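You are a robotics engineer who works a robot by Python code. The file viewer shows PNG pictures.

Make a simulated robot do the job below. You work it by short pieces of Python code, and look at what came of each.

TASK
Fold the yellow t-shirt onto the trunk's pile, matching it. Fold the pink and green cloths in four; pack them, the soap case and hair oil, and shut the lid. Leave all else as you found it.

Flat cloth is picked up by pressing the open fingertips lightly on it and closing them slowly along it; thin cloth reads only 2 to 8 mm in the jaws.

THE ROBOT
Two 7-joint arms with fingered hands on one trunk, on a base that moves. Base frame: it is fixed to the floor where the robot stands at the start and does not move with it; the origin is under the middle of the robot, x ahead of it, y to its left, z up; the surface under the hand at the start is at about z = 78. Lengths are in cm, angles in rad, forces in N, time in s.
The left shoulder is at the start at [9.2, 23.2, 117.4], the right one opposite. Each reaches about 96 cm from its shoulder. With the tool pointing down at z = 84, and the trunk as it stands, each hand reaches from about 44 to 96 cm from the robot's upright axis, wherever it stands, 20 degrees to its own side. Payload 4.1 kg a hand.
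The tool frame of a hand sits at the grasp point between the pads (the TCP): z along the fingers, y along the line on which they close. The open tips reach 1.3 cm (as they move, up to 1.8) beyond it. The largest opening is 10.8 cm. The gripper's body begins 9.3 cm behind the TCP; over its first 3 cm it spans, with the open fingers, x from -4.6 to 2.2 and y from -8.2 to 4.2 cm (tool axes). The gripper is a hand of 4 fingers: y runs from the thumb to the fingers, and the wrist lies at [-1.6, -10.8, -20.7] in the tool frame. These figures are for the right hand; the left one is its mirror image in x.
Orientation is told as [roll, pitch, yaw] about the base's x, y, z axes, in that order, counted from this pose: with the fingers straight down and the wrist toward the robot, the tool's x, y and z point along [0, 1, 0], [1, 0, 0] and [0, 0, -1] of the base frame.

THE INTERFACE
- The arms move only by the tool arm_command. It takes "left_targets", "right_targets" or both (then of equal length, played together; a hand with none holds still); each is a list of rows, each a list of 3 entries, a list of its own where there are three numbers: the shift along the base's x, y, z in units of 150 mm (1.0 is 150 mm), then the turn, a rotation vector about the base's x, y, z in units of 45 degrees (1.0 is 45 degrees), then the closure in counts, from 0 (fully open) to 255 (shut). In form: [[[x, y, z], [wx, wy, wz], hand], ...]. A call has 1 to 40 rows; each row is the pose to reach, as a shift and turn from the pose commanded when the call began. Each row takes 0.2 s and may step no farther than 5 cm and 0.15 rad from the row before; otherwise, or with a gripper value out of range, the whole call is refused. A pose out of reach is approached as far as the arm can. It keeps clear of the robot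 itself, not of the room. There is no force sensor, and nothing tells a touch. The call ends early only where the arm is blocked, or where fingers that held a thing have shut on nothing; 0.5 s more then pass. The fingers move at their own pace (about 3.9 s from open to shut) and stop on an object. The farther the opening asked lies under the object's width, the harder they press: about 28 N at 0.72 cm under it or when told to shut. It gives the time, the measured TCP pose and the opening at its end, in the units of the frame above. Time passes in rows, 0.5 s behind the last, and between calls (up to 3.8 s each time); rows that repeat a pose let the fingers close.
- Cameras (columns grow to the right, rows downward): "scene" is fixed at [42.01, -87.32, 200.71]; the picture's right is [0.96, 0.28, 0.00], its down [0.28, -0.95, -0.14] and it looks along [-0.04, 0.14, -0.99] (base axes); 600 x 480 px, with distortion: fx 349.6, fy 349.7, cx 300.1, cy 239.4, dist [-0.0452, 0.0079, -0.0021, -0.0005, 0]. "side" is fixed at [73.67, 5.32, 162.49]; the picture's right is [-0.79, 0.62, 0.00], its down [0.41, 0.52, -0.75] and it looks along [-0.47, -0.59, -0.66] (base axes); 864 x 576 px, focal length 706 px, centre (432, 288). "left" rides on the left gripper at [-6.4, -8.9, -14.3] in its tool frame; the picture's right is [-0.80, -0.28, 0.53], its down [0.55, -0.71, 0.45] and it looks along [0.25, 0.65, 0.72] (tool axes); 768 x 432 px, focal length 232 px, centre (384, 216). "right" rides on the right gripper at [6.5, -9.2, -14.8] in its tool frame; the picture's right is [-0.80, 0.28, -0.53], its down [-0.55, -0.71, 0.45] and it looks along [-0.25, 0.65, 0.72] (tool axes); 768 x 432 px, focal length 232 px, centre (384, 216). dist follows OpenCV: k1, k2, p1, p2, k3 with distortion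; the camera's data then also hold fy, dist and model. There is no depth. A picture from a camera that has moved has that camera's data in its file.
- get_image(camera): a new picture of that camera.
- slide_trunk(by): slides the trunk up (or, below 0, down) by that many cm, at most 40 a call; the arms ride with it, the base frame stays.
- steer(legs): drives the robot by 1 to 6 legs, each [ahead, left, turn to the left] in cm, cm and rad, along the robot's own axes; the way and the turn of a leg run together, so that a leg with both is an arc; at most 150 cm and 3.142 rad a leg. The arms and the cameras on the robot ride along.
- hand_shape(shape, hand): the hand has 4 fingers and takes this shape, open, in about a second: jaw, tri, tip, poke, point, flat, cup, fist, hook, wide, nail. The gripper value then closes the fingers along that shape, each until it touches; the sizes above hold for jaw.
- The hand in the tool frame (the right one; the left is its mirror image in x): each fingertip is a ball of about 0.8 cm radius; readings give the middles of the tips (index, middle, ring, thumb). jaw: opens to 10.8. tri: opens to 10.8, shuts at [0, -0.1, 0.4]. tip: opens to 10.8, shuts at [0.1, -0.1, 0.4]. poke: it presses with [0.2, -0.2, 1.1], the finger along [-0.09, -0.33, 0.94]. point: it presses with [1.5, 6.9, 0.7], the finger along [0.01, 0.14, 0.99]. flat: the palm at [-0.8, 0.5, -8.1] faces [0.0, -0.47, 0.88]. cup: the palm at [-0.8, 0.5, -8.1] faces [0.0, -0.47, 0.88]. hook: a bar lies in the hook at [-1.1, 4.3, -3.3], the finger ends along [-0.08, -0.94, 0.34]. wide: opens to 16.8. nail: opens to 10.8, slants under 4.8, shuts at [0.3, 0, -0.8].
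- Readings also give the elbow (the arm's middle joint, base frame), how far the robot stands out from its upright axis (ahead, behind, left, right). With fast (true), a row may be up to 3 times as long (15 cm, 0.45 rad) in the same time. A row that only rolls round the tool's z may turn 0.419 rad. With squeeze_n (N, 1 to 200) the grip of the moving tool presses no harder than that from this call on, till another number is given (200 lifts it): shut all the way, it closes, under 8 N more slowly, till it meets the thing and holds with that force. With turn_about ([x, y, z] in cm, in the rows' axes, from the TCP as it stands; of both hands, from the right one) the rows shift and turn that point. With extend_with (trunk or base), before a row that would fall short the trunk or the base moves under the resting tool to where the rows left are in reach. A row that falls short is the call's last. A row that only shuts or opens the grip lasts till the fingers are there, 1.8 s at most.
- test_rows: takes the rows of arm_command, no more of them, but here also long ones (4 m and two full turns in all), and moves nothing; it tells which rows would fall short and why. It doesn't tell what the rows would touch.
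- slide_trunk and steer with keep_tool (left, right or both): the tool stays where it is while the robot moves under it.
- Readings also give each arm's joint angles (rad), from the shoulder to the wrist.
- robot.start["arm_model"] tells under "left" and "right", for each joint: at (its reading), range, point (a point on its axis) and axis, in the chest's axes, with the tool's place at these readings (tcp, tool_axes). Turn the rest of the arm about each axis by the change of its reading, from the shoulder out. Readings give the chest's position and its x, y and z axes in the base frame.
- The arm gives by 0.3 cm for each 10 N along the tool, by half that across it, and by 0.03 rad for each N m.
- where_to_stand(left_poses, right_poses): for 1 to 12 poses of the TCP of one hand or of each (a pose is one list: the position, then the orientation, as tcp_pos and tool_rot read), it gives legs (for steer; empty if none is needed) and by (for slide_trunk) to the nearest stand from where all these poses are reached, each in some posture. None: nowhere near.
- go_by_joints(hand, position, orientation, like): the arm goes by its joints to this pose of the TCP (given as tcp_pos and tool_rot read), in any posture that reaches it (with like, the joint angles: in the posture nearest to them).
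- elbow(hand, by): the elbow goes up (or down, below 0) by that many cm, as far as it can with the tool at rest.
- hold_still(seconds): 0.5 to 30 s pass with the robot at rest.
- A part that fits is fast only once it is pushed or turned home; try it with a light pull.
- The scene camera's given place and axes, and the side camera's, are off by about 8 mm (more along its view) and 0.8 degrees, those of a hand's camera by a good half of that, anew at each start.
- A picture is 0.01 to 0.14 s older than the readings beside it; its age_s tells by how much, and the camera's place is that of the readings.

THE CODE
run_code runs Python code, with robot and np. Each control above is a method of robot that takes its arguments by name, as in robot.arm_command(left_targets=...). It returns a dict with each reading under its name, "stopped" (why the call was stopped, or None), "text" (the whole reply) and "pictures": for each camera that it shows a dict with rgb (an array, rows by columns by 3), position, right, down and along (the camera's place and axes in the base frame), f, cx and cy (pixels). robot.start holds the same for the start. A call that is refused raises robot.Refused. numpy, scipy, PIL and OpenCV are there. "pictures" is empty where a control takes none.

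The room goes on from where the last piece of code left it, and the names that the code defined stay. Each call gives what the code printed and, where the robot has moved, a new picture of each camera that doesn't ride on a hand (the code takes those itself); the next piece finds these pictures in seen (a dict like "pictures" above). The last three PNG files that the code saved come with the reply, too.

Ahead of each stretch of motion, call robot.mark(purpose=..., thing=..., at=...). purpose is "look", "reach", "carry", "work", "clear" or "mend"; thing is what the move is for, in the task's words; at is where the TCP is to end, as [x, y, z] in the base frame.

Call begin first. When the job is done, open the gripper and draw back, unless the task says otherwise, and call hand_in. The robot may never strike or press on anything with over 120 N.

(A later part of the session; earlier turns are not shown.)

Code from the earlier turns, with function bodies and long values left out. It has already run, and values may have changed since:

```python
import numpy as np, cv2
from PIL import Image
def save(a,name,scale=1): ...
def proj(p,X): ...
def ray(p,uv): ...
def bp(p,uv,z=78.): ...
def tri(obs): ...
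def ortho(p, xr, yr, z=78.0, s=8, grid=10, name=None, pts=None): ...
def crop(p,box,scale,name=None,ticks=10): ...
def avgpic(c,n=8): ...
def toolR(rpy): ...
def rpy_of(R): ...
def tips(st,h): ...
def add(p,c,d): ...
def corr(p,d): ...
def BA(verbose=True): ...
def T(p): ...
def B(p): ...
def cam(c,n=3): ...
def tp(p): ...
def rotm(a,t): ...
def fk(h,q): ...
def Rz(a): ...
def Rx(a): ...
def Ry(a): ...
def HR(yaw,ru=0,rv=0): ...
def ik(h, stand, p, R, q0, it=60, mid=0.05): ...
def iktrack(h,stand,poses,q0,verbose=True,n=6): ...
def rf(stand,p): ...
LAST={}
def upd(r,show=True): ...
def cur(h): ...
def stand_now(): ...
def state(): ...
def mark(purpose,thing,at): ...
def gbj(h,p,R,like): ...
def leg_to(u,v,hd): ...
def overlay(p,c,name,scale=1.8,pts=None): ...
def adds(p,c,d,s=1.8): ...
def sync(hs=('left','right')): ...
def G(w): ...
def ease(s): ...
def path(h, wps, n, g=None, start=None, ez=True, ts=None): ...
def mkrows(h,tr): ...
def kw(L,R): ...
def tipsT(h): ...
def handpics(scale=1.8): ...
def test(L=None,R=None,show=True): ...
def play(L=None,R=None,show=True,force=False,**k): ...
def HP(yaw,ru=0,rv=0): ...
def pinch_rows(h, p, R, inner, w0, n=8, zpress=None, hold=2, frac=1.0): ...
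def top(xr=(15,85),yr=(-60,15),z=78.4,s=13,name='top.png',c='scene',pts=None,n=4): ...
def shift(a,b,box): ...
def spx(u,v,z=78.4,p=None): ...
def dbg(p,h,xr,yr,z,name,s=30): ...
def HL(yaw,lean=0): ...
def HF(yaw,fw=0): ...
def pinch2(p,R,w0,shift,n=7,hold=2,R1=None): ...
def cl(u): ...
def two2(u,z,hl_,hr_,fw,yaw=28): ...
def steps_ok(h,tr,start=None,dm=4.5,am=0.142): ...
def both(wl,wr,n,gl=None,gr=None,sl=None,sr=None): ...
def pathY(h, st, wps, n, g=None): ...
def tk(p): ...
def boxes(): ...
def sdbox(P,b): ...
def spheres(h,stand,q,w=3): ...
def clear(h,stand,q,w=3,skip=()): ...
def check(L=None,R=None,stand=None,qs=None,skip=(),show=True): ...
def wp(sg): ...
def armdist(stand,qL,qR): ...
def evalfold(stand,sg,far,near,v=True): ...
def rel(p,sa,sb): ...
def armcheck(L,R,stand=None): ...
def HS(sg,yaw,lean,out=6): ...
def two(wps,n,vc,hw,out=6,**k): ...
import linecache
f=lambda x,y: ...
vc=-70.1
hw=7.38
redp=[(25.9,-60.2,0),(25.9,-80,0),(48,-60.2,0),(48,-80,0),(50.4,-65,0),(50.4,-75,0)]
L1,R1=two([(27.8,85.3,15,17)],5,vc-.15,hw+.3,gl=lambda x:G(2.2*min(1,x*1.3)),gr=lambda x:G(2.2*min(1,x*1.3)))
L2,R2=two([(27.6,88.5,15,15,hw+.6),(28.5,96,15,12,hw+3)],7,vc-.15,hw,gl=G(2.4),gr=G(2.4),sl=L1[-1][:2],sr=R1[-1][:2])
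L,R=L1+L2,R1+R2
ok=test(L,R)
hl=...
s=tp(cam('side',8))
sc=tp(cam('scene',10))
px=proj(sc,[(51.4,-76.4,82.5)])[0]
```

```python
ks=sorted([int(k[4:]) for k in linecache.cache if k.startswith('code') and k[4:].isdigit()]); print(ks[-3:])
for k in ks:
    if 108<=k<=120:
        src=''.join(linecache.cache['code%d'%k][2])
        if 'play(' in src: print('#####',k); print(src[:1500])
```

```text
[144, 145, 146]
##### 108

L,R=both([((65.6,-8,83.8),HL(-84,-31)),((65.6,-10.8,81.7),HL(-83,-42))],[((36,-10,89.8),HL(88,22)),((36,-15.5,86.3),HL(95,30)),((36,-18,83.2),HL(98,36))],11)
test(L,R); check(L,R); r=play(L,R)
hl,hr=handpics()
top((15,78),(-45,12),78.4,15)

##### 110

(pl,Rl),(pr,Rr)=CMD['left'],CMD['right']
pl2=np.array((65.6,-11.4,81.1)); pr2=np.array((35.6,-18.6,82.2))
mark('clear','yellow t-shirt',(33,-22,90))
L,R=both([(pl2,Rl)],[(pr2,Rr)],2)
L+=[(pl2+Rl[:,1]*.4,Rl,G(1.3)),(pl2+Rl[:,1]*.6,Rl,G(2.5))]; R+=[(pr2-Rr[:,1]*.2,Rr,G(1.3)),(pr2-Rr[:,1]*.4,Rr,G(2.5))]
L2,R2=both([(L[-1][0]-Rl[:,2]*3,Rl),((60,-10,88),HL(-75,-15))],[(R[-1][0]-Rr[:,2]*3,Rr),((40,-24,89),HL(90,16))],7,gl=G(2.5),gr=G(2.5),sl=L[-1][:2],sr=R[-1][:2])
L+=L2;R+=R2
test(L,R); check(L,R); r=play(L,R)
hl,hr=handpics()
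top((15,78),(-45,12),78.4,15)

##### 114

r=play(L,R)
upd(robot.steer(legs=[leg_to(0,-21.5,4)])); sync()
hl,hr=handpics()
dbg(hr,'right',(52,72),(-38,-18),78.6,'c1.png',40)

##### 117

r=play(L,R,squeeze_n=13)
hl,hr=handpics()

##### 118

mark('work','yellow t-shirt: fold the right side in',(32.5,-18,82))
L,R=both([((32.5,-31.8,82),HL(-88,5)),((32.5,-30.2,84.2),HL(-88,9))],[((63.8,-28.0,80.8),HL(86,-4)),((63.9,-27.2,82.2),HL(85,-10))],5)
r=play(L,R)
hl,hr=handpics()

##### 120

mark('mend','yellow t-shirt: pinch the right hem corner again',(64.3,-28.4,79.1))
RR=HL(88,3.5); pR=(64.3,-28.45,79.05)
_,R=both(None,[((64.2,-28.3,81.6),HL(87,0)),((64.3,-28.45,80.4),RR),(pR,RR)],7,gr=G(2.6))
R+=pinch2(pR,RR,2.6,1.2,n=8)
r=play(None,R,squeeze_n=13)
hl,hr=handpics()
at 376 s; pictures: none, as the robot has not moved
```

```python
ql=np.array(LAST['left_joint angles']); qr=np.array(LAST['right_joint angles'])
for st in [(-19,24,0,136),(-19,24,0,126),(-17,24,0,124)]:
    print('==',st)
    for h,sg,q,v in(('left',1,ql,38),('right',-1,qr,15.7)):
        P=[((st[0]+41,v,96),HS(sg,15,12)),((45.4,v,79.1),HS(sg,8,0,4)),((35,v,90),HS(sg,8,12,4)),((23.6,v,80.5),HS(sg,8,32,4))]
        o=iktrack(h,st,P,q)
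        if h=='right':
            iktrack(h,st,[((24,22,90),HL(40,10)),((26.5,38.8,79.2),HL(88,0)),((26.5,28,90),HL(88,15)),((26.5,17.3,81),HL(88,35))],o[-1][0])
print('green')
for st in [(-3,24,0,124),(-3,24,0,118),(0,24,0,124)]:
    print('==',st)
    for h,sg,q,v in(('left',1,ql,38),('right',-1,qr,15.7)):
        P=[((st[0]+45,v,90),HS(sg,15,12)),((77.4,v,79.1),HS(sg,8,0,4)),((67,v,90),HS(sg,8,12,4)),((55.8,v,80.5),HS(sg,8,32,4))]
        o=iktrack(h,st,P,q)
        if h=='right':
            iktrack(h,st,[((56,22,90),HL(40,10)),((58.8,38.8,79.2),HL(88,0)),((58.8,28,90),HL(88,15)),((58.8,17.3,81),HL(88,35))],o[-1][0])
```

```text
4. 108.]
left [45.4 38.  79.1] err 0.00 margin 0.92 q [ 0.49  0.52 -1.    1.45  0.19 -0.85  1.02] elbow [  9.  63. 107.]
left [35. 38. 90.] err 0.00 margin 0.49 q [ 0.23  0.66 -0.94  2.02 -0.16 -1.07  1.15] elbow [ -1.  69. 106.]
left [23.6 38.  80.5] err 0.00 margin 0.82 q [-0.29  0.48 -0.73  1.69 -1.4  -0.49  1.84] elbow [-21.  63. 102.]
right [22.  15.7 96. ] err 0.00 margin 0.13 q [ 0.38  0.79 -1.4   2.38 -0.36 -1.34  1.45] elbow [  3. -25. 110.]
right [45.4 15.7 79.1] err 0.00 margin 0.91 q [ 0.68  0.51 -1.31  1.41  0.17 -0.84  1.36] elbow [ 14. -13. 110.]
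right [35.  15.7 90. ] err 0.00 margin 0.53 q [ 0.49  0.67 -1.27  1.98 -0.2  -1.18  1.47] elbow [  7. -20. 109.]
right [23.6 15.7 80.5] err 0.00 margin 0.84 q [ 0.1   0.59 -1.32  1.68 -1.15 -1.02  1.95] elbow [ -7. -19. 103.]
right [24. 22. 90.] err 0.00 margin 0.36 q [ 0.55  0.72 -1.48  2.15 -0.16 -1.    1.17] elbow [  8. -22. 111.]
right [26.5 38.8 79.2] err 0.00 margin 0.61 q [ 1.12  0.24 -1.95  1.49  0.64 -0.31  0.58] elbow [ 24.  -0. 119.]
right [26.5 28.  90. ] err 0.00 margin 0.61 q [ 1.04  0.71 -1.8   1.91  0.47 -0.16  0.51] elbow [ 21. -17. 123.]
right [26.5 17.3 81. ] err 0.00 margin 0.77 q [ 0.75  0.79 -1.8   1.5   0.41  0.58  0.31] elbow [ 13. -22. 116.]
== (-19, 24, 0, 126)
left [22. 38. 96.] err 9.42 margin 0.02 q [ 0.06  0.68 -0.8   2.49 -0.07 -1.5   0.87] elbow [-7. 70. 95.]
left [45.4 38.  79.1] err 0.00 margin 0.80 q [ 0.44  0.49 -0.75  1.71  0.26 -1.15  0.81] elbow [ 8. 62. 96.]
left [35. 38. 90.] err 0.00 margin 0.26 q [ 0.24  0.58 -0.75  2.26 -0.01 -1.35  0.92] elbow [-0. 66. 94.]
left [23.6 38.  80.5] err 0.00 margin 0.47 q [-0.35  0.46 -0.72  2.05 -0.94 -0.6   1.25] elbow [-23.  62.  92.]
right [22.  15.7 96. ] err 4.61 margin 0.02 q [ 0.05  0.28 -0.83  2.49 -0.23 -1.65  0.62] elbow [-8. -9. 89.]
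right [45.4 15.7 79.1] err 0.00 margin 0.62 q [ 0.4   0.22 -0.61  1.64  0.09 -1.24  0.65] elbow [ 6. -5. 92.]
right [35.  15.7 90. ] err 0.00 margin 0.33 q [ 0.2   0.26 -0.7   2.18 -0.16 -1.44  0.72] elbow [-1. -8. 90.]
right [23.6 15.7 80.5] err 0.00 margin 0.51 q [-0.36  0.27 -0.76  2.   -0.98 -0.62  1.12] elbow [-24.  -8.  90.]
right [24. 22. 90.] err 0.00 margin 0.11 q [ 0.27  0.49 -0.99  2.4   0.09 -1.37  0.59] elbow [  1. -15.  93.]
right [26.5 38.8 79.2] err 0.00 margin 0.68 q [ 0.76  0.28 -1.26  1.77  0.83 -0.99 -0.04] elbow [ 17.  -5. 100.]
right [26.5 28.  90. ] err 0.00 margin 0.34 q [ 0.69  0.68 -1.07  2.18  1.06 -0.84 -0.14] elbow [ 14. -19. 104.]
right [26.5 17.3 81. ] err 0.00 margin 0.60 q [ 0.4   0.85 -0.86  1.91  1.99 -0.64 -1.27] elbow [  4. -26. 102.]
== (-17, 24, 0, 124)
left [24. 38. 96.] err 10.82 margin 0.02 q [ 0.01  0.46 -0.65  2.49 -0.03 -1.64  0.64] elbow [-7. 63. 89.]
left [45.4 38.  79.1] err 0.00 margin 0.71 q [ 0.33  0.31 -0.52  1.8   0.17 -1.3   0.57] elbow [ 6. 57. 90.]
left [35. 38. 90.] err 0.00 margin 0.18 q [ 0.13  0.36 -0.58  2.33 -0.05 -1.47  0.64] elbow [-2. 59. 88.]
left [23.6 38.  80.5] err 0.00 margin 0.36 q [-0.51  0.27 -0.61  2.15 -0.76 -0.5   0.85] elbow [-27.  55.  90.]
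right [24.  15.7 96. ] err 5.20 margin 0.02 q [-0.01  0.03 -0.71  2.49 -0.27 -1.74  0.34] elbow [-8.  1. 86.]
right [45.4 15.7 79.1] err 0.00 margin 0.46 q [ 0.32  0.06 -0.44  1.72 -0.01 -1.34  0.45] elbow [ 5. -0. 89.]
right [35.  15.7 90. ] err 0.00 margin 0.27 q [ 0.12  0.09 -0.6   2.25 -0.22 -1.51  0.5 ] elbow [-2. -2. 86.]
right [23.6 15.7 80.5] err 0.00 margin 0.42 q [-0.5   0.14 -0.7   2.09 -0.89 -0.54  0.85] elbow [-27.  -3.  89.]
right [24. 22. 90.] err 0.00 margin 0.04 q [ 0.18  0.37 -0.92  2.48  0.06 -1.5   0.45] elbow [ -1. -11.  88.]
right [26.5 38.8 79.2] err 0.00 margin 0.63 q [ 0.64  0.23 -1.14  1.86  0.75 -1.17 -0.09] elbow [15. -4. 95.]
right [26.5 28.  90. ] err 0.00 margin 0.26 q [ 0.56  0.59 -0.9   2.26  1.03 -1.05 -0.17] elbow [ 13. -17.  98.]
right [26.5 17.3 81. ] err 0.00 margin 0.49 q [ 0.27  0.81 -0.72  2.03  1.81 -0.72 -1.12] elbow [  2. -26.  98.]
green
== (-3, 24, 0, 124)
left [42. 38. 90.] err 0.72 margin 0.02 q [ 0.21  0.84 -0.95  2.49 -0.07 -1.29  1.12] elbow [14. 74. 98.]
left [77.4 38.  79.1] err 0.00 margin 0.86 q [ 0.88  0.46 -0.98  1.11  0.61 -0.85  0.77] elbow [ 37.  57. 104.]
left [67. 38. 90.] err 0.00 margin 0.67 q [ 0.67  0.69 -0.89  1.84  0.27 -1.12  1.07] elbow [ 30.  67. 102.]
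left [55.8 38.  80.5] err 0.00 margin 0.67 q [ 0.14  0.58 -0.84  1.85 -0.64 -0.76  1.36] elbow [12. 66. 91.]
right [42.  15.7 90. ] err 0.00 margin 0.05 q [ 0.52  0.81 -1.3   2.46 -0.15 -1.43  1.41] elbow [ 23. -24. 101.]
right [77.4 15.7 79.1] err 0.01 margin 0.82 q [ 1.01  0.42 -1.25  1.07  0.65 -0.78  1.01] elbow [ 39.  -7. 107.]
right [67.  15.7 90. ] err 0.00 margin 0.70 q [ 0.86  0.68 -1.16  1.81  0.25 -1.12  1.33] elbow [ 34. -18. 106.]
right [55.8 15.7 80.5] err 0.00 margin 0.70 q [ 0.41  0.62 -1.2   1.81 -0.67 -1.01  1.66] elbow [ 21. -19.  95.]
right [56. 22. 90.] err 0.00 margin 0.46 q [ 0.97  0.8  -1.38  2.06  0.37 -0.89  1.09] elbow [ 35. -20. 111.]
right [58.8 38.8 79.2] err 0.00 margin 0.65 q [ 1.38  0.24 -1.72  1.25  1.82 -0.48 -0.46] elbow [ 44.   3. 117.]
right [58.8 28.  90. ] err 0.00 margin 0.86 q [ 1.26  0.69 -1.44  1.66  1.92 -0.5  -0.67] elbow [ 41. -14. 119.]
right [58.8 17.3 81. ] err 0.00 margin 0.62 q [ 0.72  0.67 -0.85  1.34  2.24 -0.9  -1.46] elbow [ 31. -19. 103.]
== (-3, 24, 0, 118)
left [42. 38. 90.] err 7.09 margin 0.02 q [ 0.23  0.75 -0.78  2.49  0.08 -1.51  0.97] elbow [15. 72. 90.]
left [77.4 38.  79.1] err 0.00 margin 0.85 q [ 0.86  0.45 -0.78  1.24  0.57 -1.04  0.68] elbow [36. 58. 98.]
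left [67. 38. 90.] err 0.00 margin 0.59 q [ 0.67  0.63 -0.71  1.92  0.33 -1.29  0.92] elbow [30. 66. 95.]
left [55.8 38.  80.5] err 0.00 margin 0.49 q [ 0.15  0.56 -0.77  2.02 -0.47 -0.88  1.14] elbow [12. 66. 85.]
right [42.  15.7 90. ] err 3.43 margin 0.02 q [ 0.29  0.48 -0.88  2.49 -0.06 -1.67  0.91] elbow [ 18. -15.  85.]
right [77.4 15.7 79.1] err 0.00 margin 0.70 q [ 0.88  0.3  -0.73  1.16  0.46 -1.08  0.69] elbow [37. -5. 97.]
right [67.  15.7 90. ] err 0.00 margin 0.63 q [ 0.69  0.44 -0.7   1.86  0.22 -1.38  0.89] elbow [ 32. -12.  93.]
right [55.8 15.7 80.5] err 0.00 margin 0.54 q [ 0.2   0.42 -0.84  1.97 -0.54 -0.97  1.13] elbow [ 14. -13.  83.]
right [56. 22. 90.] err 0.00 margin 0.37 q [ 0.75  0.64 -0.92  2.14  0.53 -1.23  0.7 ] elbow [ 32. -17.  97.]
right [58.8 38.8 79.2] err 0.00 margin 0.67 q [ 1.13  0.27 -1.2   1.37  1.35 -0.92 -0.35] elbow [ 41.  -1. 104.]
right [58.8 28.  90. ] err 0.00 margin 0.78 q [ 1.02  0.63 -0.96  1.73  1.58 -0.9  -0.47] elbow [ 39. -15. 105.]
right [58.8 17.3 81. ] err 0.00 margin 0.85 q [ 0.65  0.66 -0.64  1.52  2.02 -0.97 -1.2 ] elbow [ 30. -19.  96.]
== (0, 24, 0, 124)
left [45. 38. 90.] err 0.72 margin 0.02 q [ 0.21  0.84 -0.95  2.49 -0.07 -1.29  1.12] elbow [17. 74. 98.]
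left [77.4 38.  79.1] err 0.00 margin 0.91 q [ 0.82  0.51 -0.97  1.27  0.54 -0.91  0.84] elbow [ 38.  60. 103.]
left [67. 38. 90.] err 0.00 margin 0.57 q [ 0.62  0.71 -0.88  1.94  0.23 -1.17  1.09] elbow [ 31.  68. 101.]
left [55.8 38.  80.5] err 0.00 margin 0.60 q [ 0.09  0.6  -0.86  1.91 -0.69 -0.79  1.38] elbow [13. 67. 91.]
right [45.  15.7 90. ] err 0.00 margin 0.05 q [ 0.52  0.81 -1.3   2.46 -0.15 -1.43  1.41] elbow [ 26. -24. 101.]
right [77.4 15.7 79.1] err 0.00 margin 0.88 q [ 0.96  0.48 -1.23  1.23  0.57 -0.85  1.09] elbow [ 41. -10. 106.]
right [67.  15.7 90. ] err 0.00 margin 0.61 q [ 0.82  0.7  -1.16  1.91  0.21 -1.18  1.36] elbow [ 36. -19. 106.]
right [55.8 15.7 80.5] err 0.00 margin 0.64 q [ 0.37  0.64 -1.23  1.88 -0.71 -1.06  1.67] elbow [ 22. -20.  95.]
right [56. 22. 90.] err 0.00 margin 0.37 q [ 0.92  0.8  -1.38  2.14  0.31 -0.96  1.11] elbow [ 37. -21. 110.]
right [58.8 38.8 79.2] err 0.01 margin 0.67 q [ 1.44  0.27 -1.85  1.4   1.71 -0.34 -0.24] elbow [ 47.   3. 119.]
right [58.8 28.  90. ] err 0.00 margin 0.73 q [ 1.32  0.74 -1.55  1.78  1.84 -0.37 -0.54] elbow [ 44. -15. 121.]
right [58.8 17.3 81. ] err 0.00 margin 0.62 q [ 0.68  0.73 -0.88  1.48  2.24 -0.82 -1.43] elbow [ 33. -21. 103.]
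at 376 s; pictures: none, as the robot has not moved
```

```python
mark('reach','pink cloth',(45.4,15.7,79.1))
upd(robot.steer(legs=[leg_to(-19,22,1.5)])); sync()
hl,hr=handpics()
```

```text
t 380.7 stopped None stand [-19.55  20.94   1.96 136.08]
  left [22.22 35.14 96.01] rpy [ -5.7 -13.6 -15.3] w 2.33 q [ 0.08  0.8  -1.01  2.4  -0.22 -1.12  1.08] elb [-10.  71. 108.]
  right [21.6  14.36 95.97] rpy [  5.9 -13.6  11.9] w 2.39 q [ 0.4   0.76 -1.43  2.38 -0.39 -1.42  1.5 ] elb [  4. -26. 109.]
at 381 s; pictures: scene, side, hl.png, hr.png
```

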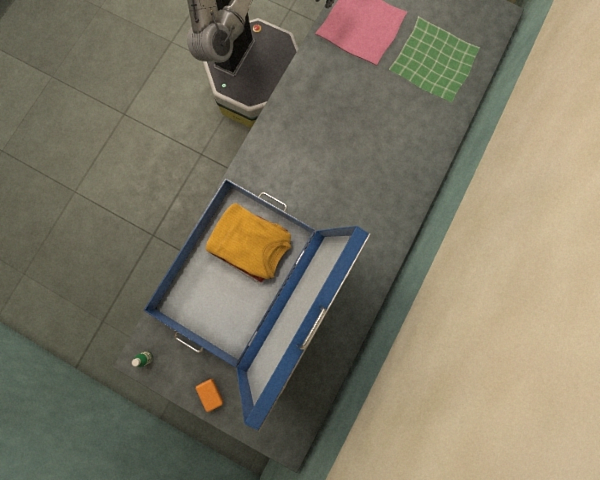

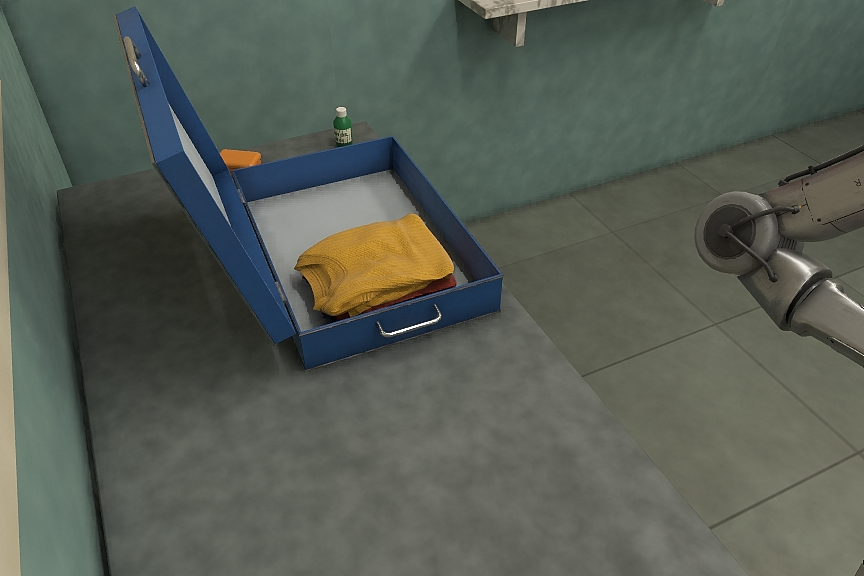

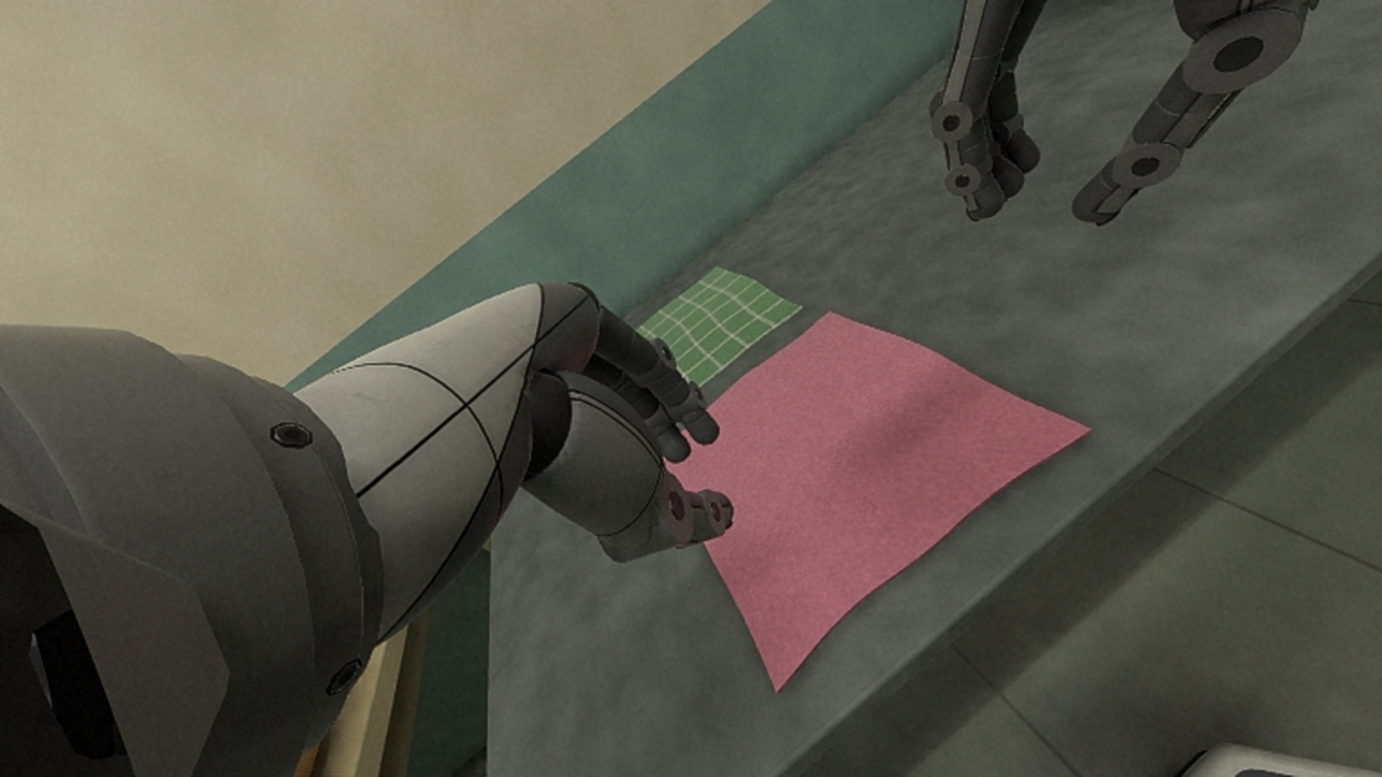

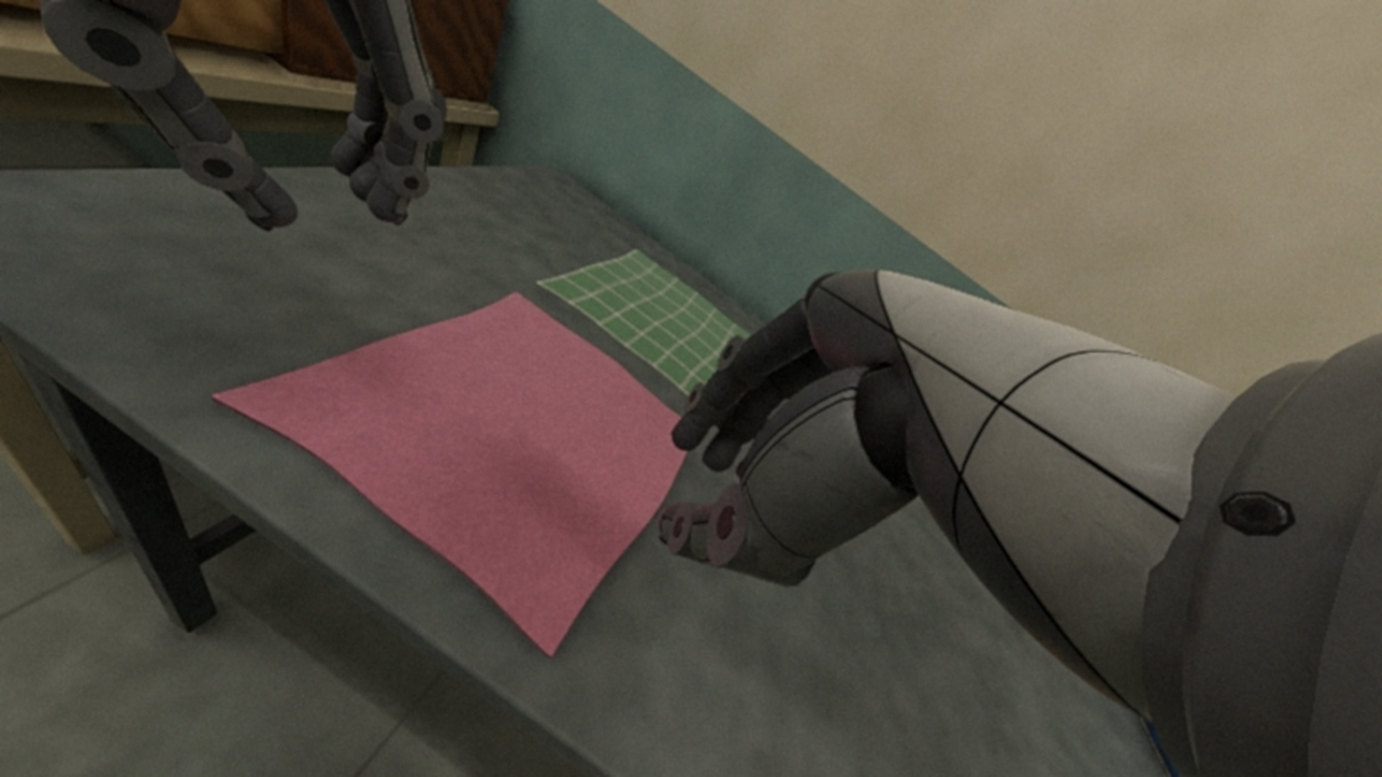

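```python
print('NL',tri([(hl,f(778,692)),(hr,f(213,397))]),bp(hl,f(778,692),78.3),bp(hr,f(213,397),78.3))
print('NR',tri([(hl,f(1091,429)),(hr,f(552,656))]),bp(hl,f(1091,429),78.3),bp(hr,f(552,656),78.3))
print('FR',bp(hl,f(830,311),78.3),'FL',bp(hr,f(517,293),78.3))
def onu(p,uv,u):
    d=ray(p,uv); return p['position']+d*(u-p['position'][0])/d[0]
print('nb table corner at wall',onu(hr,f(497,113),88),'box',onu(hr,f(488,100),87),onu(hr,f(507,0),87))
print('nb leg foot',bp(hr,f(85,553),0),bp(hr,f(112,540),0),'own leg',bp(hr,f(190,630),0),bp(hr,f(215,612),0))
ortho(hl,(16,52),(9,45),78.3,24,2,'a.png'); ortho(hr,(16,52),(9,45),78.3,24,2,'b.png')
```

```text
NL (array([20.12, 41.02, 77.9 ]), [0.07564180776470072, 0.07564180776468862]) [20.05 40.93 78.3 ] [19.89 40.68 78.3 ]
NR (array([19.78, 13.62, 78.1 ]), [0.003701673122364496, 0.00370167312235289]) [19.71 13.74 78.3 ] [19.71 13.64 78.3 ]
FR [47.26 12.92 78.3 ] FL [47.21 39.87 78.3 ]
nb table corner at wall [88.   79.91 79.24] box [87.   81.59 80.6 ] [87.   82.06 96.69]
nb leg foot [19.8  81.55  0.  ] [22.81 81.44  0.  ] own leg [19.96 59.73  0.  ] [23.31 59.82  0.  ]
at 381 s; pictures: a.png, b.png
```

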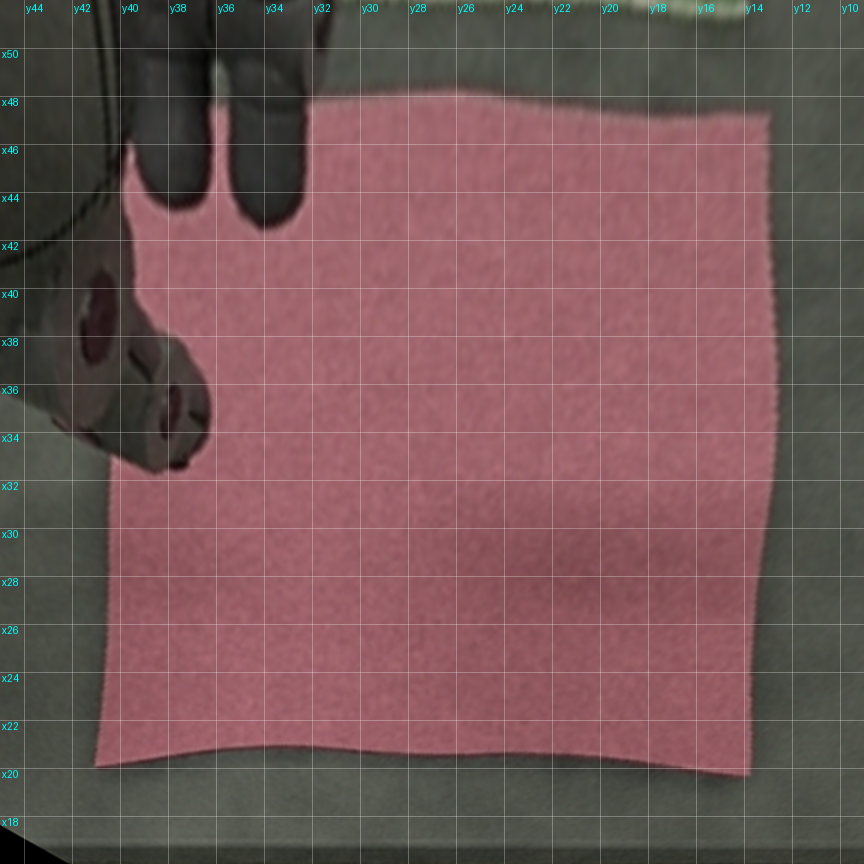

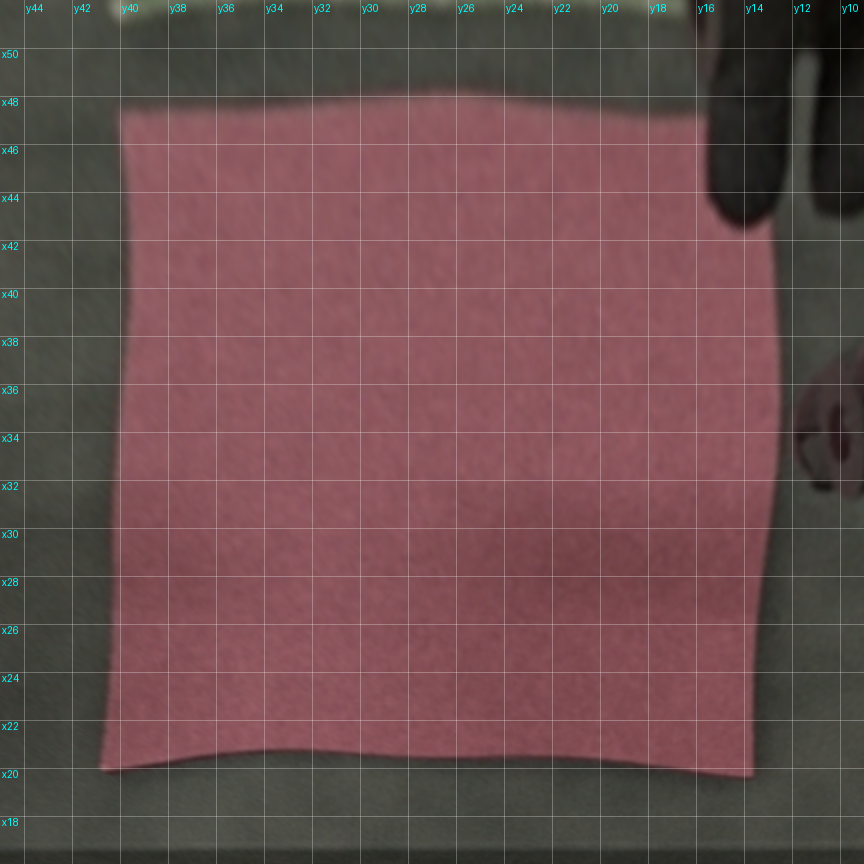

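```python
RL=HS(1,6,0,0); RR=HS(-1,6,0,0)
pL=np.array((44.65,37.6,79.08)); pR=np.array((44.5,15.4,79.08))
L,R=both([((38,37,90),HS(1,9,4,2)),(pL+[-.3,0,4],RL),(pL,RL)],[((38,15,90),HS(-1,9,4,2)),(pR+[-.3,0,4],RR),(pR,RR)],14,gl=G(2.5),gr=G(2.5))
ok=test(L,R); check(L,R); armcheck(L,R)
if ok:
    play(L,R)
    print(tipsT('left'),tipsT('right'))
    hl,hr=handpics()
    dbg(hl,'left',(38,52),(30,44),78.3,'a.png',40); dbg(hr,'right',(38,52),(9,23),78.3,'b.png',40)
    Image.fromarray(np.concatenate([np.array(Image.open('a.png')),np.array(Image.open('b.png'))],1)).save('c.png')
    save(hl['rgb'],'hl.png',1.8); save(hr['rgb'],'hr.png',1.8)
```

```text
TEST: every row is in reach
 check left (6.9, 'palm', 'table', 13) min|q6| 0.90 end q [ 0.5   0.5  -1.01  1.43  0.16 -0.9   1.01] elb [  7.  60. 107.] err 0.0
 check right (6.9, 'palm', 'table', 13) min|q6| 0.98 end q [ 0.68  0.46 -1.32  1.4   0.14 -0.98  1.4 ] elb [ 15. -14. 110.] err 0.0
 arms (6.4, 'cam', 'cam', 10)
t 383.9 stopped None stand [-19.55  20.94   1.96 136.09]
  left [44.62 37.7  79.55] rpy [-0.1 -0.2 -6.2] w 2.52 q [ 0.51  0.5  -1.    1.45  0.16 -0.91  1.  ] elb [  7.  60. 107.]
  right [44.42 15.48 79.42] rpy [-0.  -0.3  6.2] w 2.54 q [ 0.68  0.47 -1.32  1.42  0.13 -0.99  1.4 ] elb [ 15. -14. 110.]
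   left meas-cmd [-0.03  0.1   0.47] tips [[-0.84, 2.01, 0.38], [0.98, 2.04, 0.36], [2.74, 2.11, 0.01], [0.12, -2.13, 0.3]]
   right meas-cmd [-0.08  0.08  0.34] tips [[0.91, 2.06, 0.49], [-1.03, 2.03, 0.45], [-2.73, 2.11, 0.09], [-0.04, -2.04, 0.24]]
[[46.53 36.65 79.18]
 [46.75 38.46 79.19]
 [47.01 40.2  79.54]
 [42.52 38.05 79.24]] [[46.37 16.6  78.94]
 [46.55 14.67 78.98]
 [46.81 12.99 79.34]
 [42.39 15.22 79.17]]
at 384 s; pictures: scene, side, c.png, hl.png, hr.png
```

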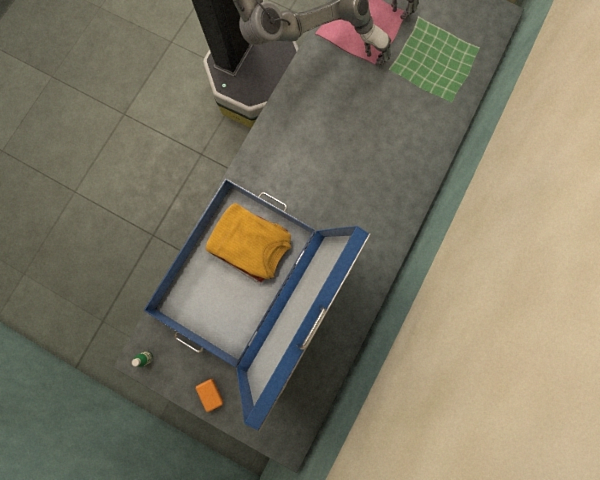

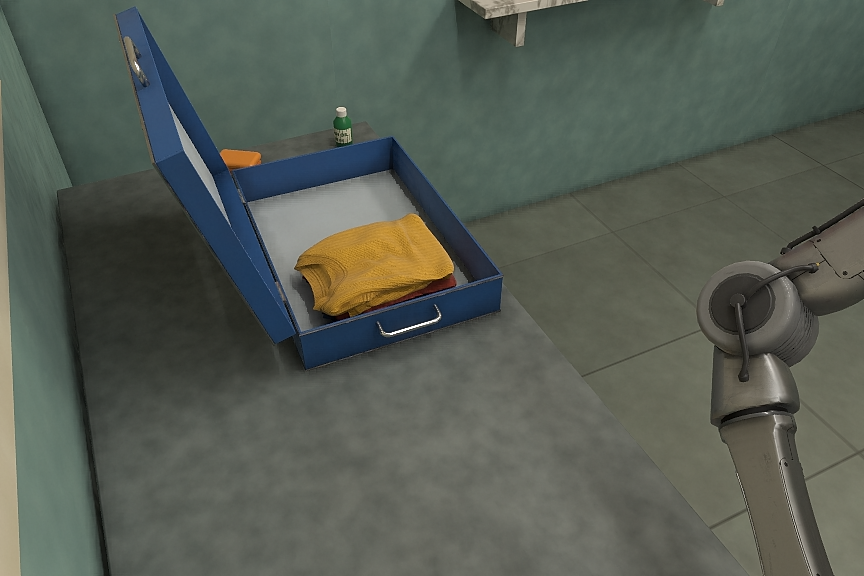

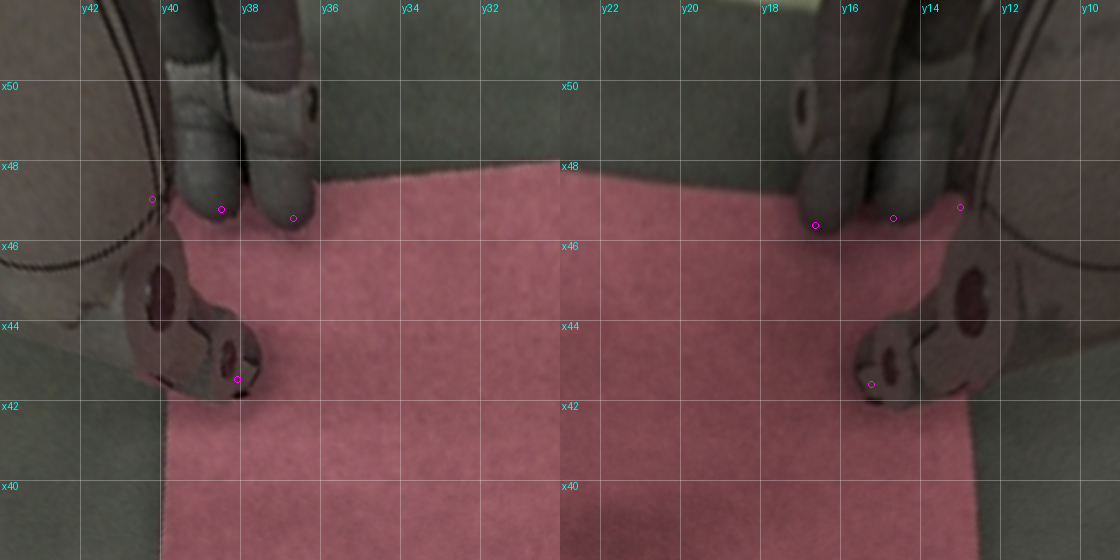

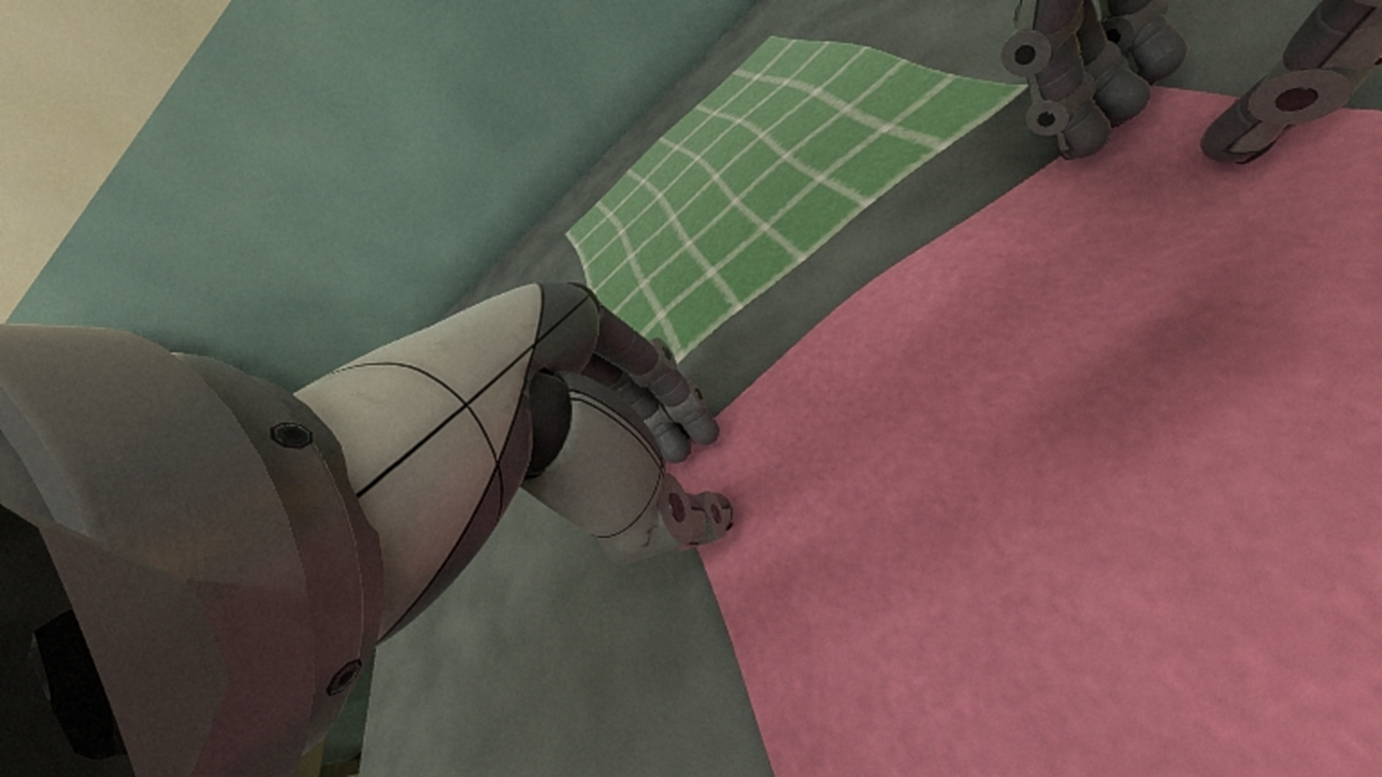

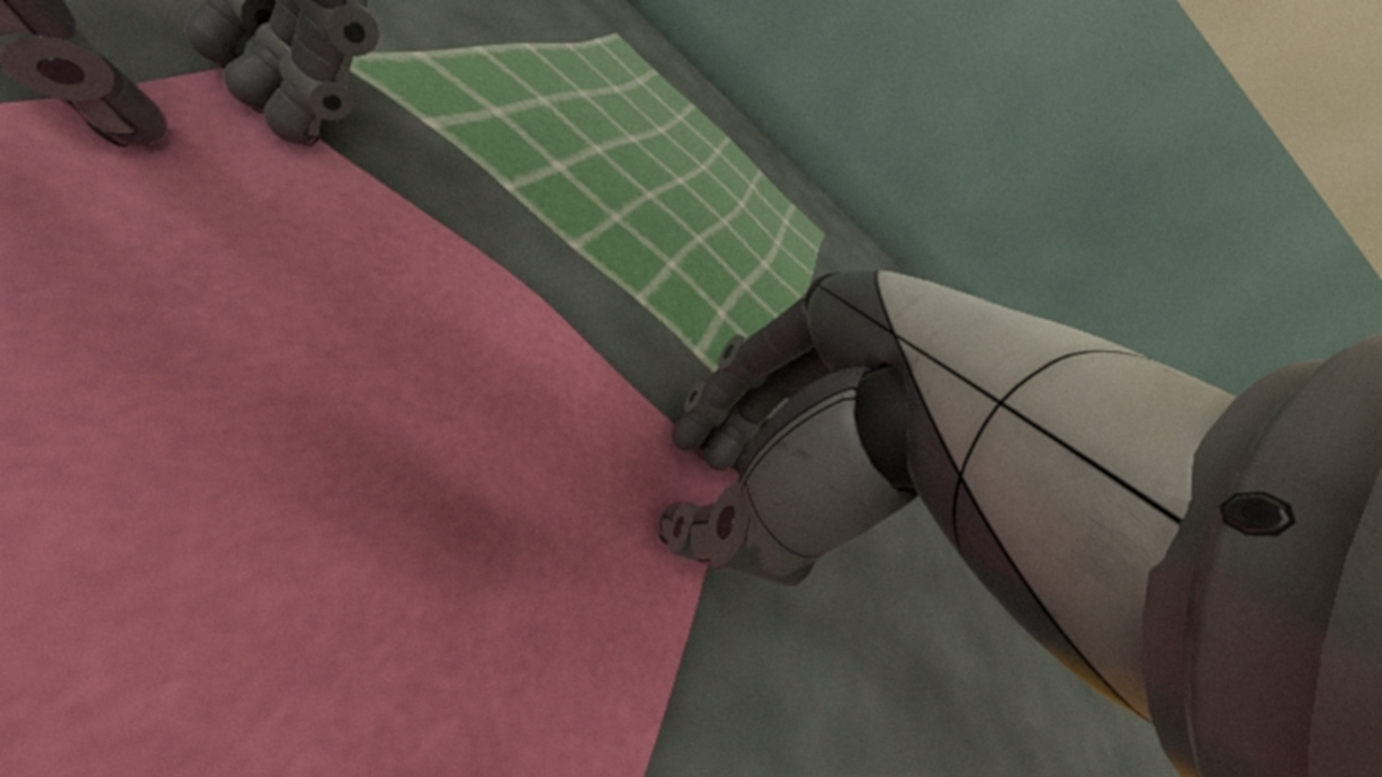

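```python
L=pinch2(pL+[0,0,.14],RL,2.5,-1.2,n=8); R=pinch2(pR+[0,0,.06],RR,2.5,-1.2,n=8)
r=play(L,R,squeeze_n=13)
mark('work','pink cloth: fold the far edge to the near edge',(23.6,16.2,80.4))
if LAST['left_width']>.2 and LAST['right_width']>.2:
    L,R=two([(43,81.5,6,2),(41.8,85,6,6)],4,26.6,11.1,0)
    play(L,R)
hl,hr=handpics()
```

```text
t 386.4 stopped None stand [-19.55  20.94   1.96 136.06]
  left [43.54 37.7  79.51] rpy [-0.3 -0.4 -6.1] w 0.99 q [ 0.48  0.52 -1.    1.49  0.14 -0.92  1.02] elb [  6.  61. 106.]
  right [43.32 15.48 79.39] rpy [-0.  -0.4  6.2] w 0.9 q [ 0.66  0.48 -1.31  1.46  0.11 -1.01  1.41] elb [ 14. -14. 109.]
   left meas-cmd [ 0.09 -0.02  0.29] tips [[-0.94, 1.19, 0.4], [1.02, 1.11, 0.32], [2.78, 0.82, 0.03], [-0.2, -0.32, -0.05]]
   right meas-cmd [0.01 0.21 0.25] tips [[0.76, 1.16, 0.45], [-1.01, 0.92, 0.27], [-2.7, 0.77, 0.1], [0.24, -0.31, -0.02]]
t 387.7 stopped None stand [-19.55  20.94   1.96 136.08]
  left [41.8  37.81 85.06] rpy [-0.2 -5.9 -6. ] w 0.63 q [ 0.41  0.58 -0.96  1.71  0.03 -1.01  1.05] elb [  4.  63. 107.]
  right [41.74 15.61 85.04] rpy [-0.  -5.9  6.2] w 0.42 q [ 0.65  0.56 -1.3   1.68  0.   -1.14  1.46] elb [ 13. -17. 110.]
   left meas-cmd [0.   0.11 0.06] tips [[-0.95, 0.97, 0.35], [1.03, 0.88, 0.29], [2.78, 0.58, -0.01], [-0.26, -0.36, 0.05]]
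   right meas-cmd [-0.06  0.11  0.04] tips [[0.92, 1.23, 0.44], [-1.09, 0.69, 0.15], [-2.69, 0.57, 0.05], [0.16, -0.22, -0.02]]
at 388 s; pictures: scene, side, hl.png, hr.png
```

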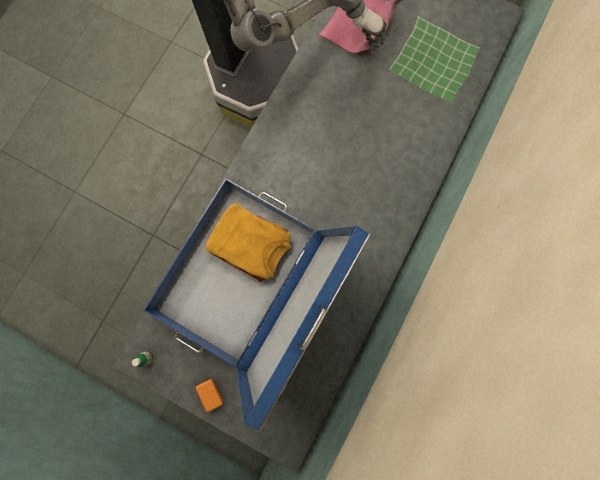

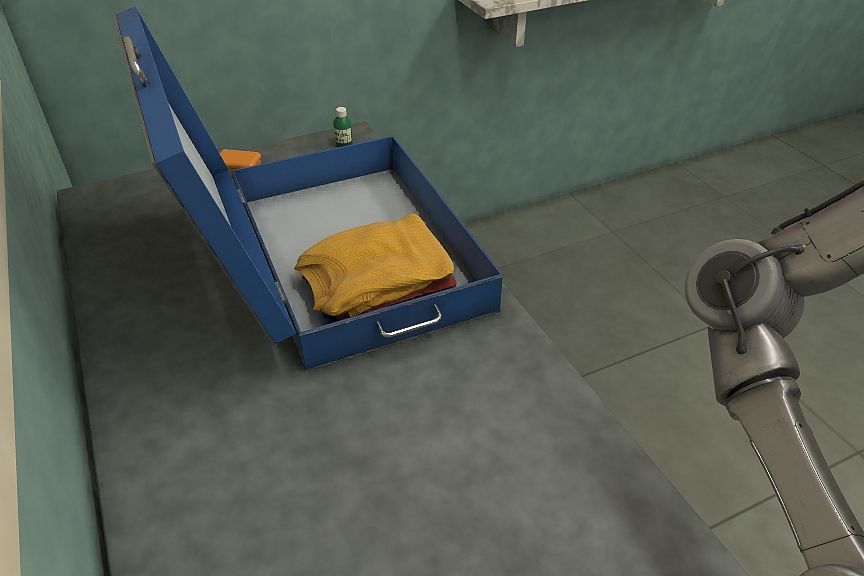

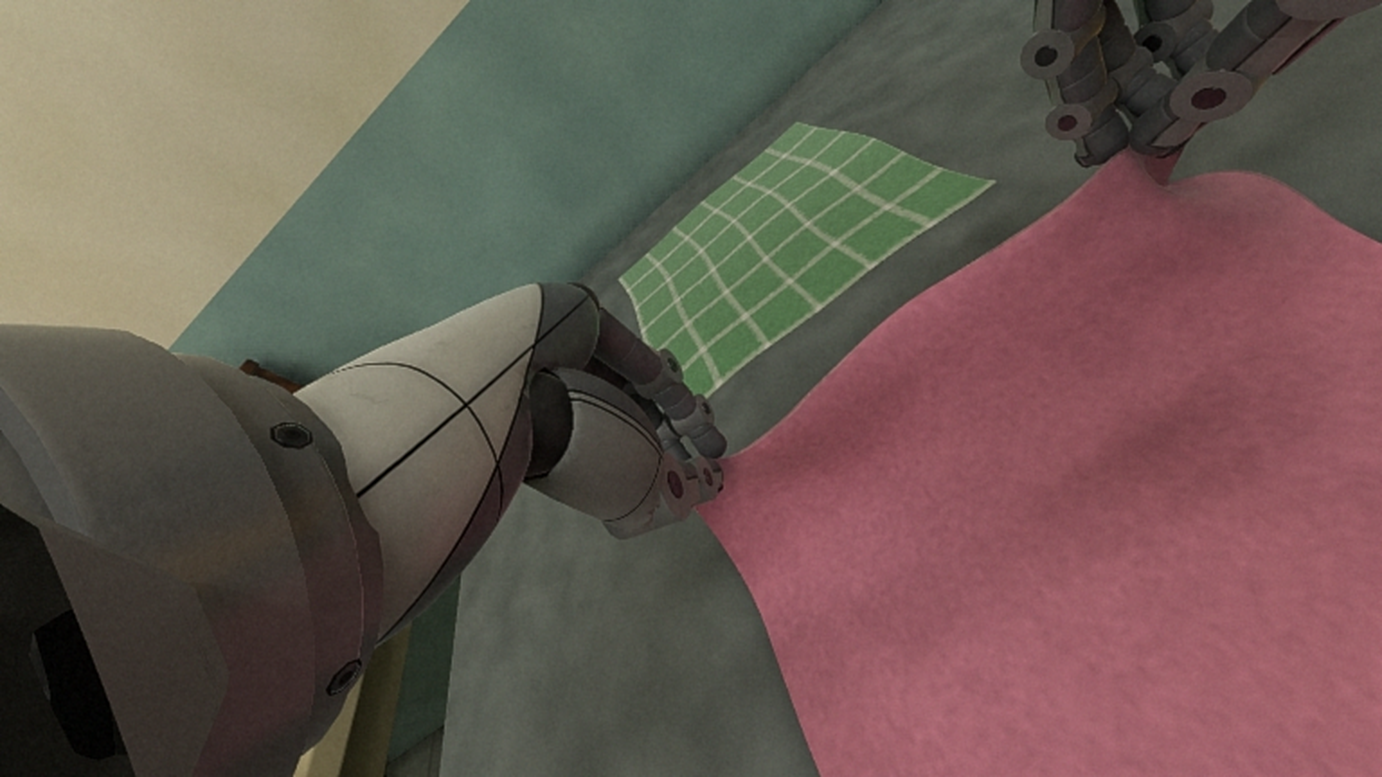

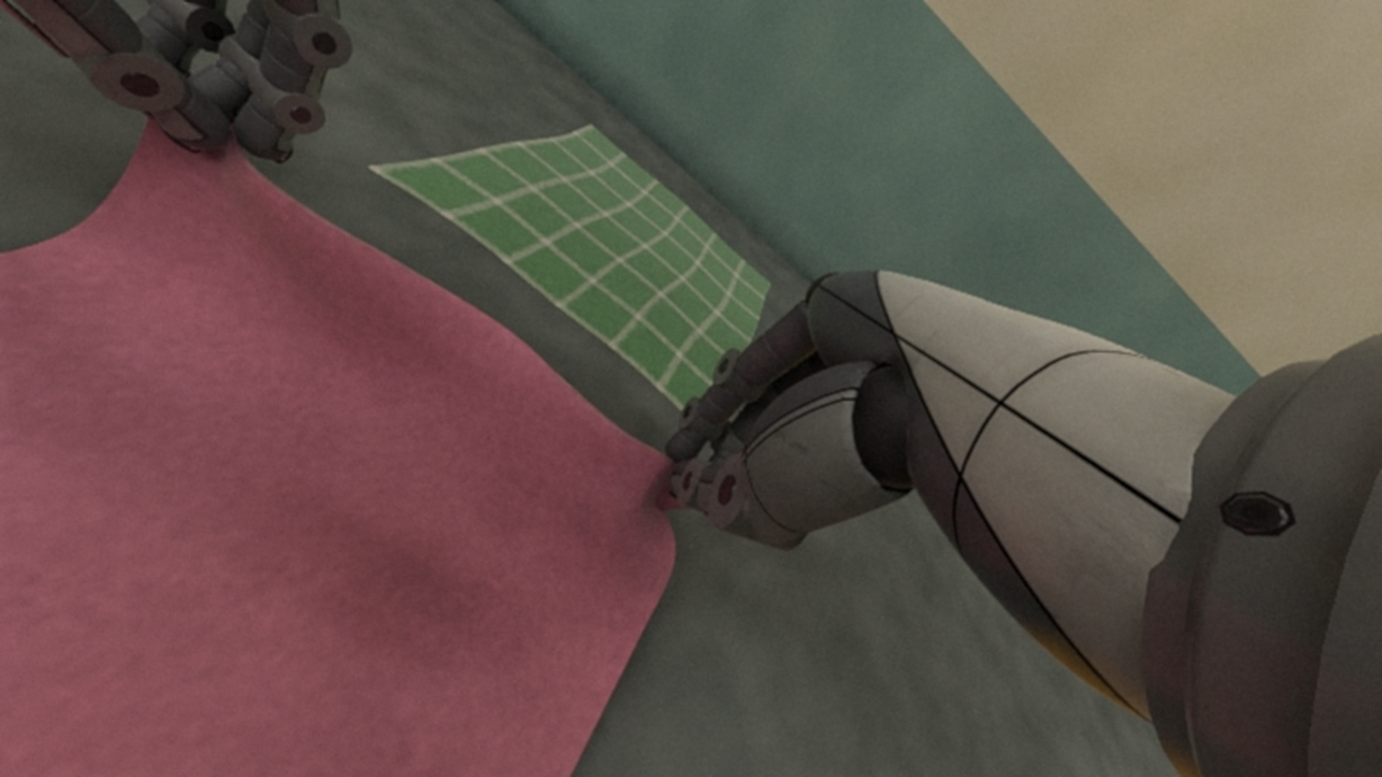

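```python
sc=tp(cam('scene',6)); ortho(sc,(16,52),(9,45),78.3,20,2,'b.png')
L,R=two([(38.5,88,6,12),(34,88.8,6,19),(29,86.6,6,26),(25.3,82.8,6,31)],11,27.2,11.15,0)
ok=test(L,R); check(L,R); armcheck(L,R)
if ok: play(L,R)
sc=tp(cam('scene',6)); ortho(sc,(16,52),(9,45),78.3,20,2,'a.png')
hl,hr=handpics()
```

```text
TEST: every row is in reach
 check left (8.7, 'palm', 'table', 10) min|q6| 0.60 end q [-0.2   0.54 -0.8   1.77 -1.13 -0.6   1.59] elb [-20.  62. 102.] err 0.0
 check right (8.7, 'palm', 'table', 10) min|q6| 1.16 end q [ 0.28  0.55 -1.49  1.74 -0.93 -1.28  1.85] elb [  0. -19. 103.] err 0.0
 arms (6.8, 'cam', 'cam', 0)
t 390.5 stopped stopped in row 7 (right hand): the held thing left the tool; the commanded pose is now the measured one stand [-19.55  20.94   1.96 136.09]
  left [30.92 38.44 87.86] rpy [ -0.2 -23.3  -5.8] w 0.55 q [ 0.04  0.63 -0.92  1.95 -0.58 -0.88  1.27] elb [-11.  66. 104.]
  right [30.96 16.15 87.8 ] rpy [ -0.  -23.2   6.2] w 0.0 q [ 0.43  0.59 -1.42  1.9  -0.58 -1.31  1.65] elb [  6. -20. 106.]
   left meas-cmd [5.62 0.09 5.06] tips [[-0.95, 0.97, 0.35], [1.02, 0.88, 0.45], [2.74, 0.47, -0.05], [-0.26, -0.36, 0.05]]
   right meas-cmd [5.66 0.1  5.  ] tips [[0.88, 0.62, 0.5], [-0.95, 0.53, 0.41], [-2.73, 0.46, 0.14], [0.25, -0.4, 0.37]]
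time: 390.5
left_tcp_pos: [38.72, 30.57, 87.86]
left_tool_rot: [-0.004, -0.407, -0.326]
left_width: 0.55
left_shape: jaw
left_fingertips: [[-0.95, 0.97, 0.35], [1.02, 0.88, 0.45], [2.74, 0.47, -0.05], [-0.26, -0.36, 0.05]]
left_joint angles: [0.042, 0.632, -0.915, 1.951, -0.583, -0.88, 1.269]
left_elbow: [4.3, 66.5, 103.9]
right_tcp_pos: [33.78, 8.83, 87.8]
right_tool_rot: [0.0, -0.405, -0.117]
right_width: 0.0
right_shape: jaw
right_fingertips: [[0.88, 0.62, 0.5], [-0.95, 0.53, 0.41], [-2.73, 0
at 393 s; pictures: scene, side, a.png, hl.png, hr.png
```

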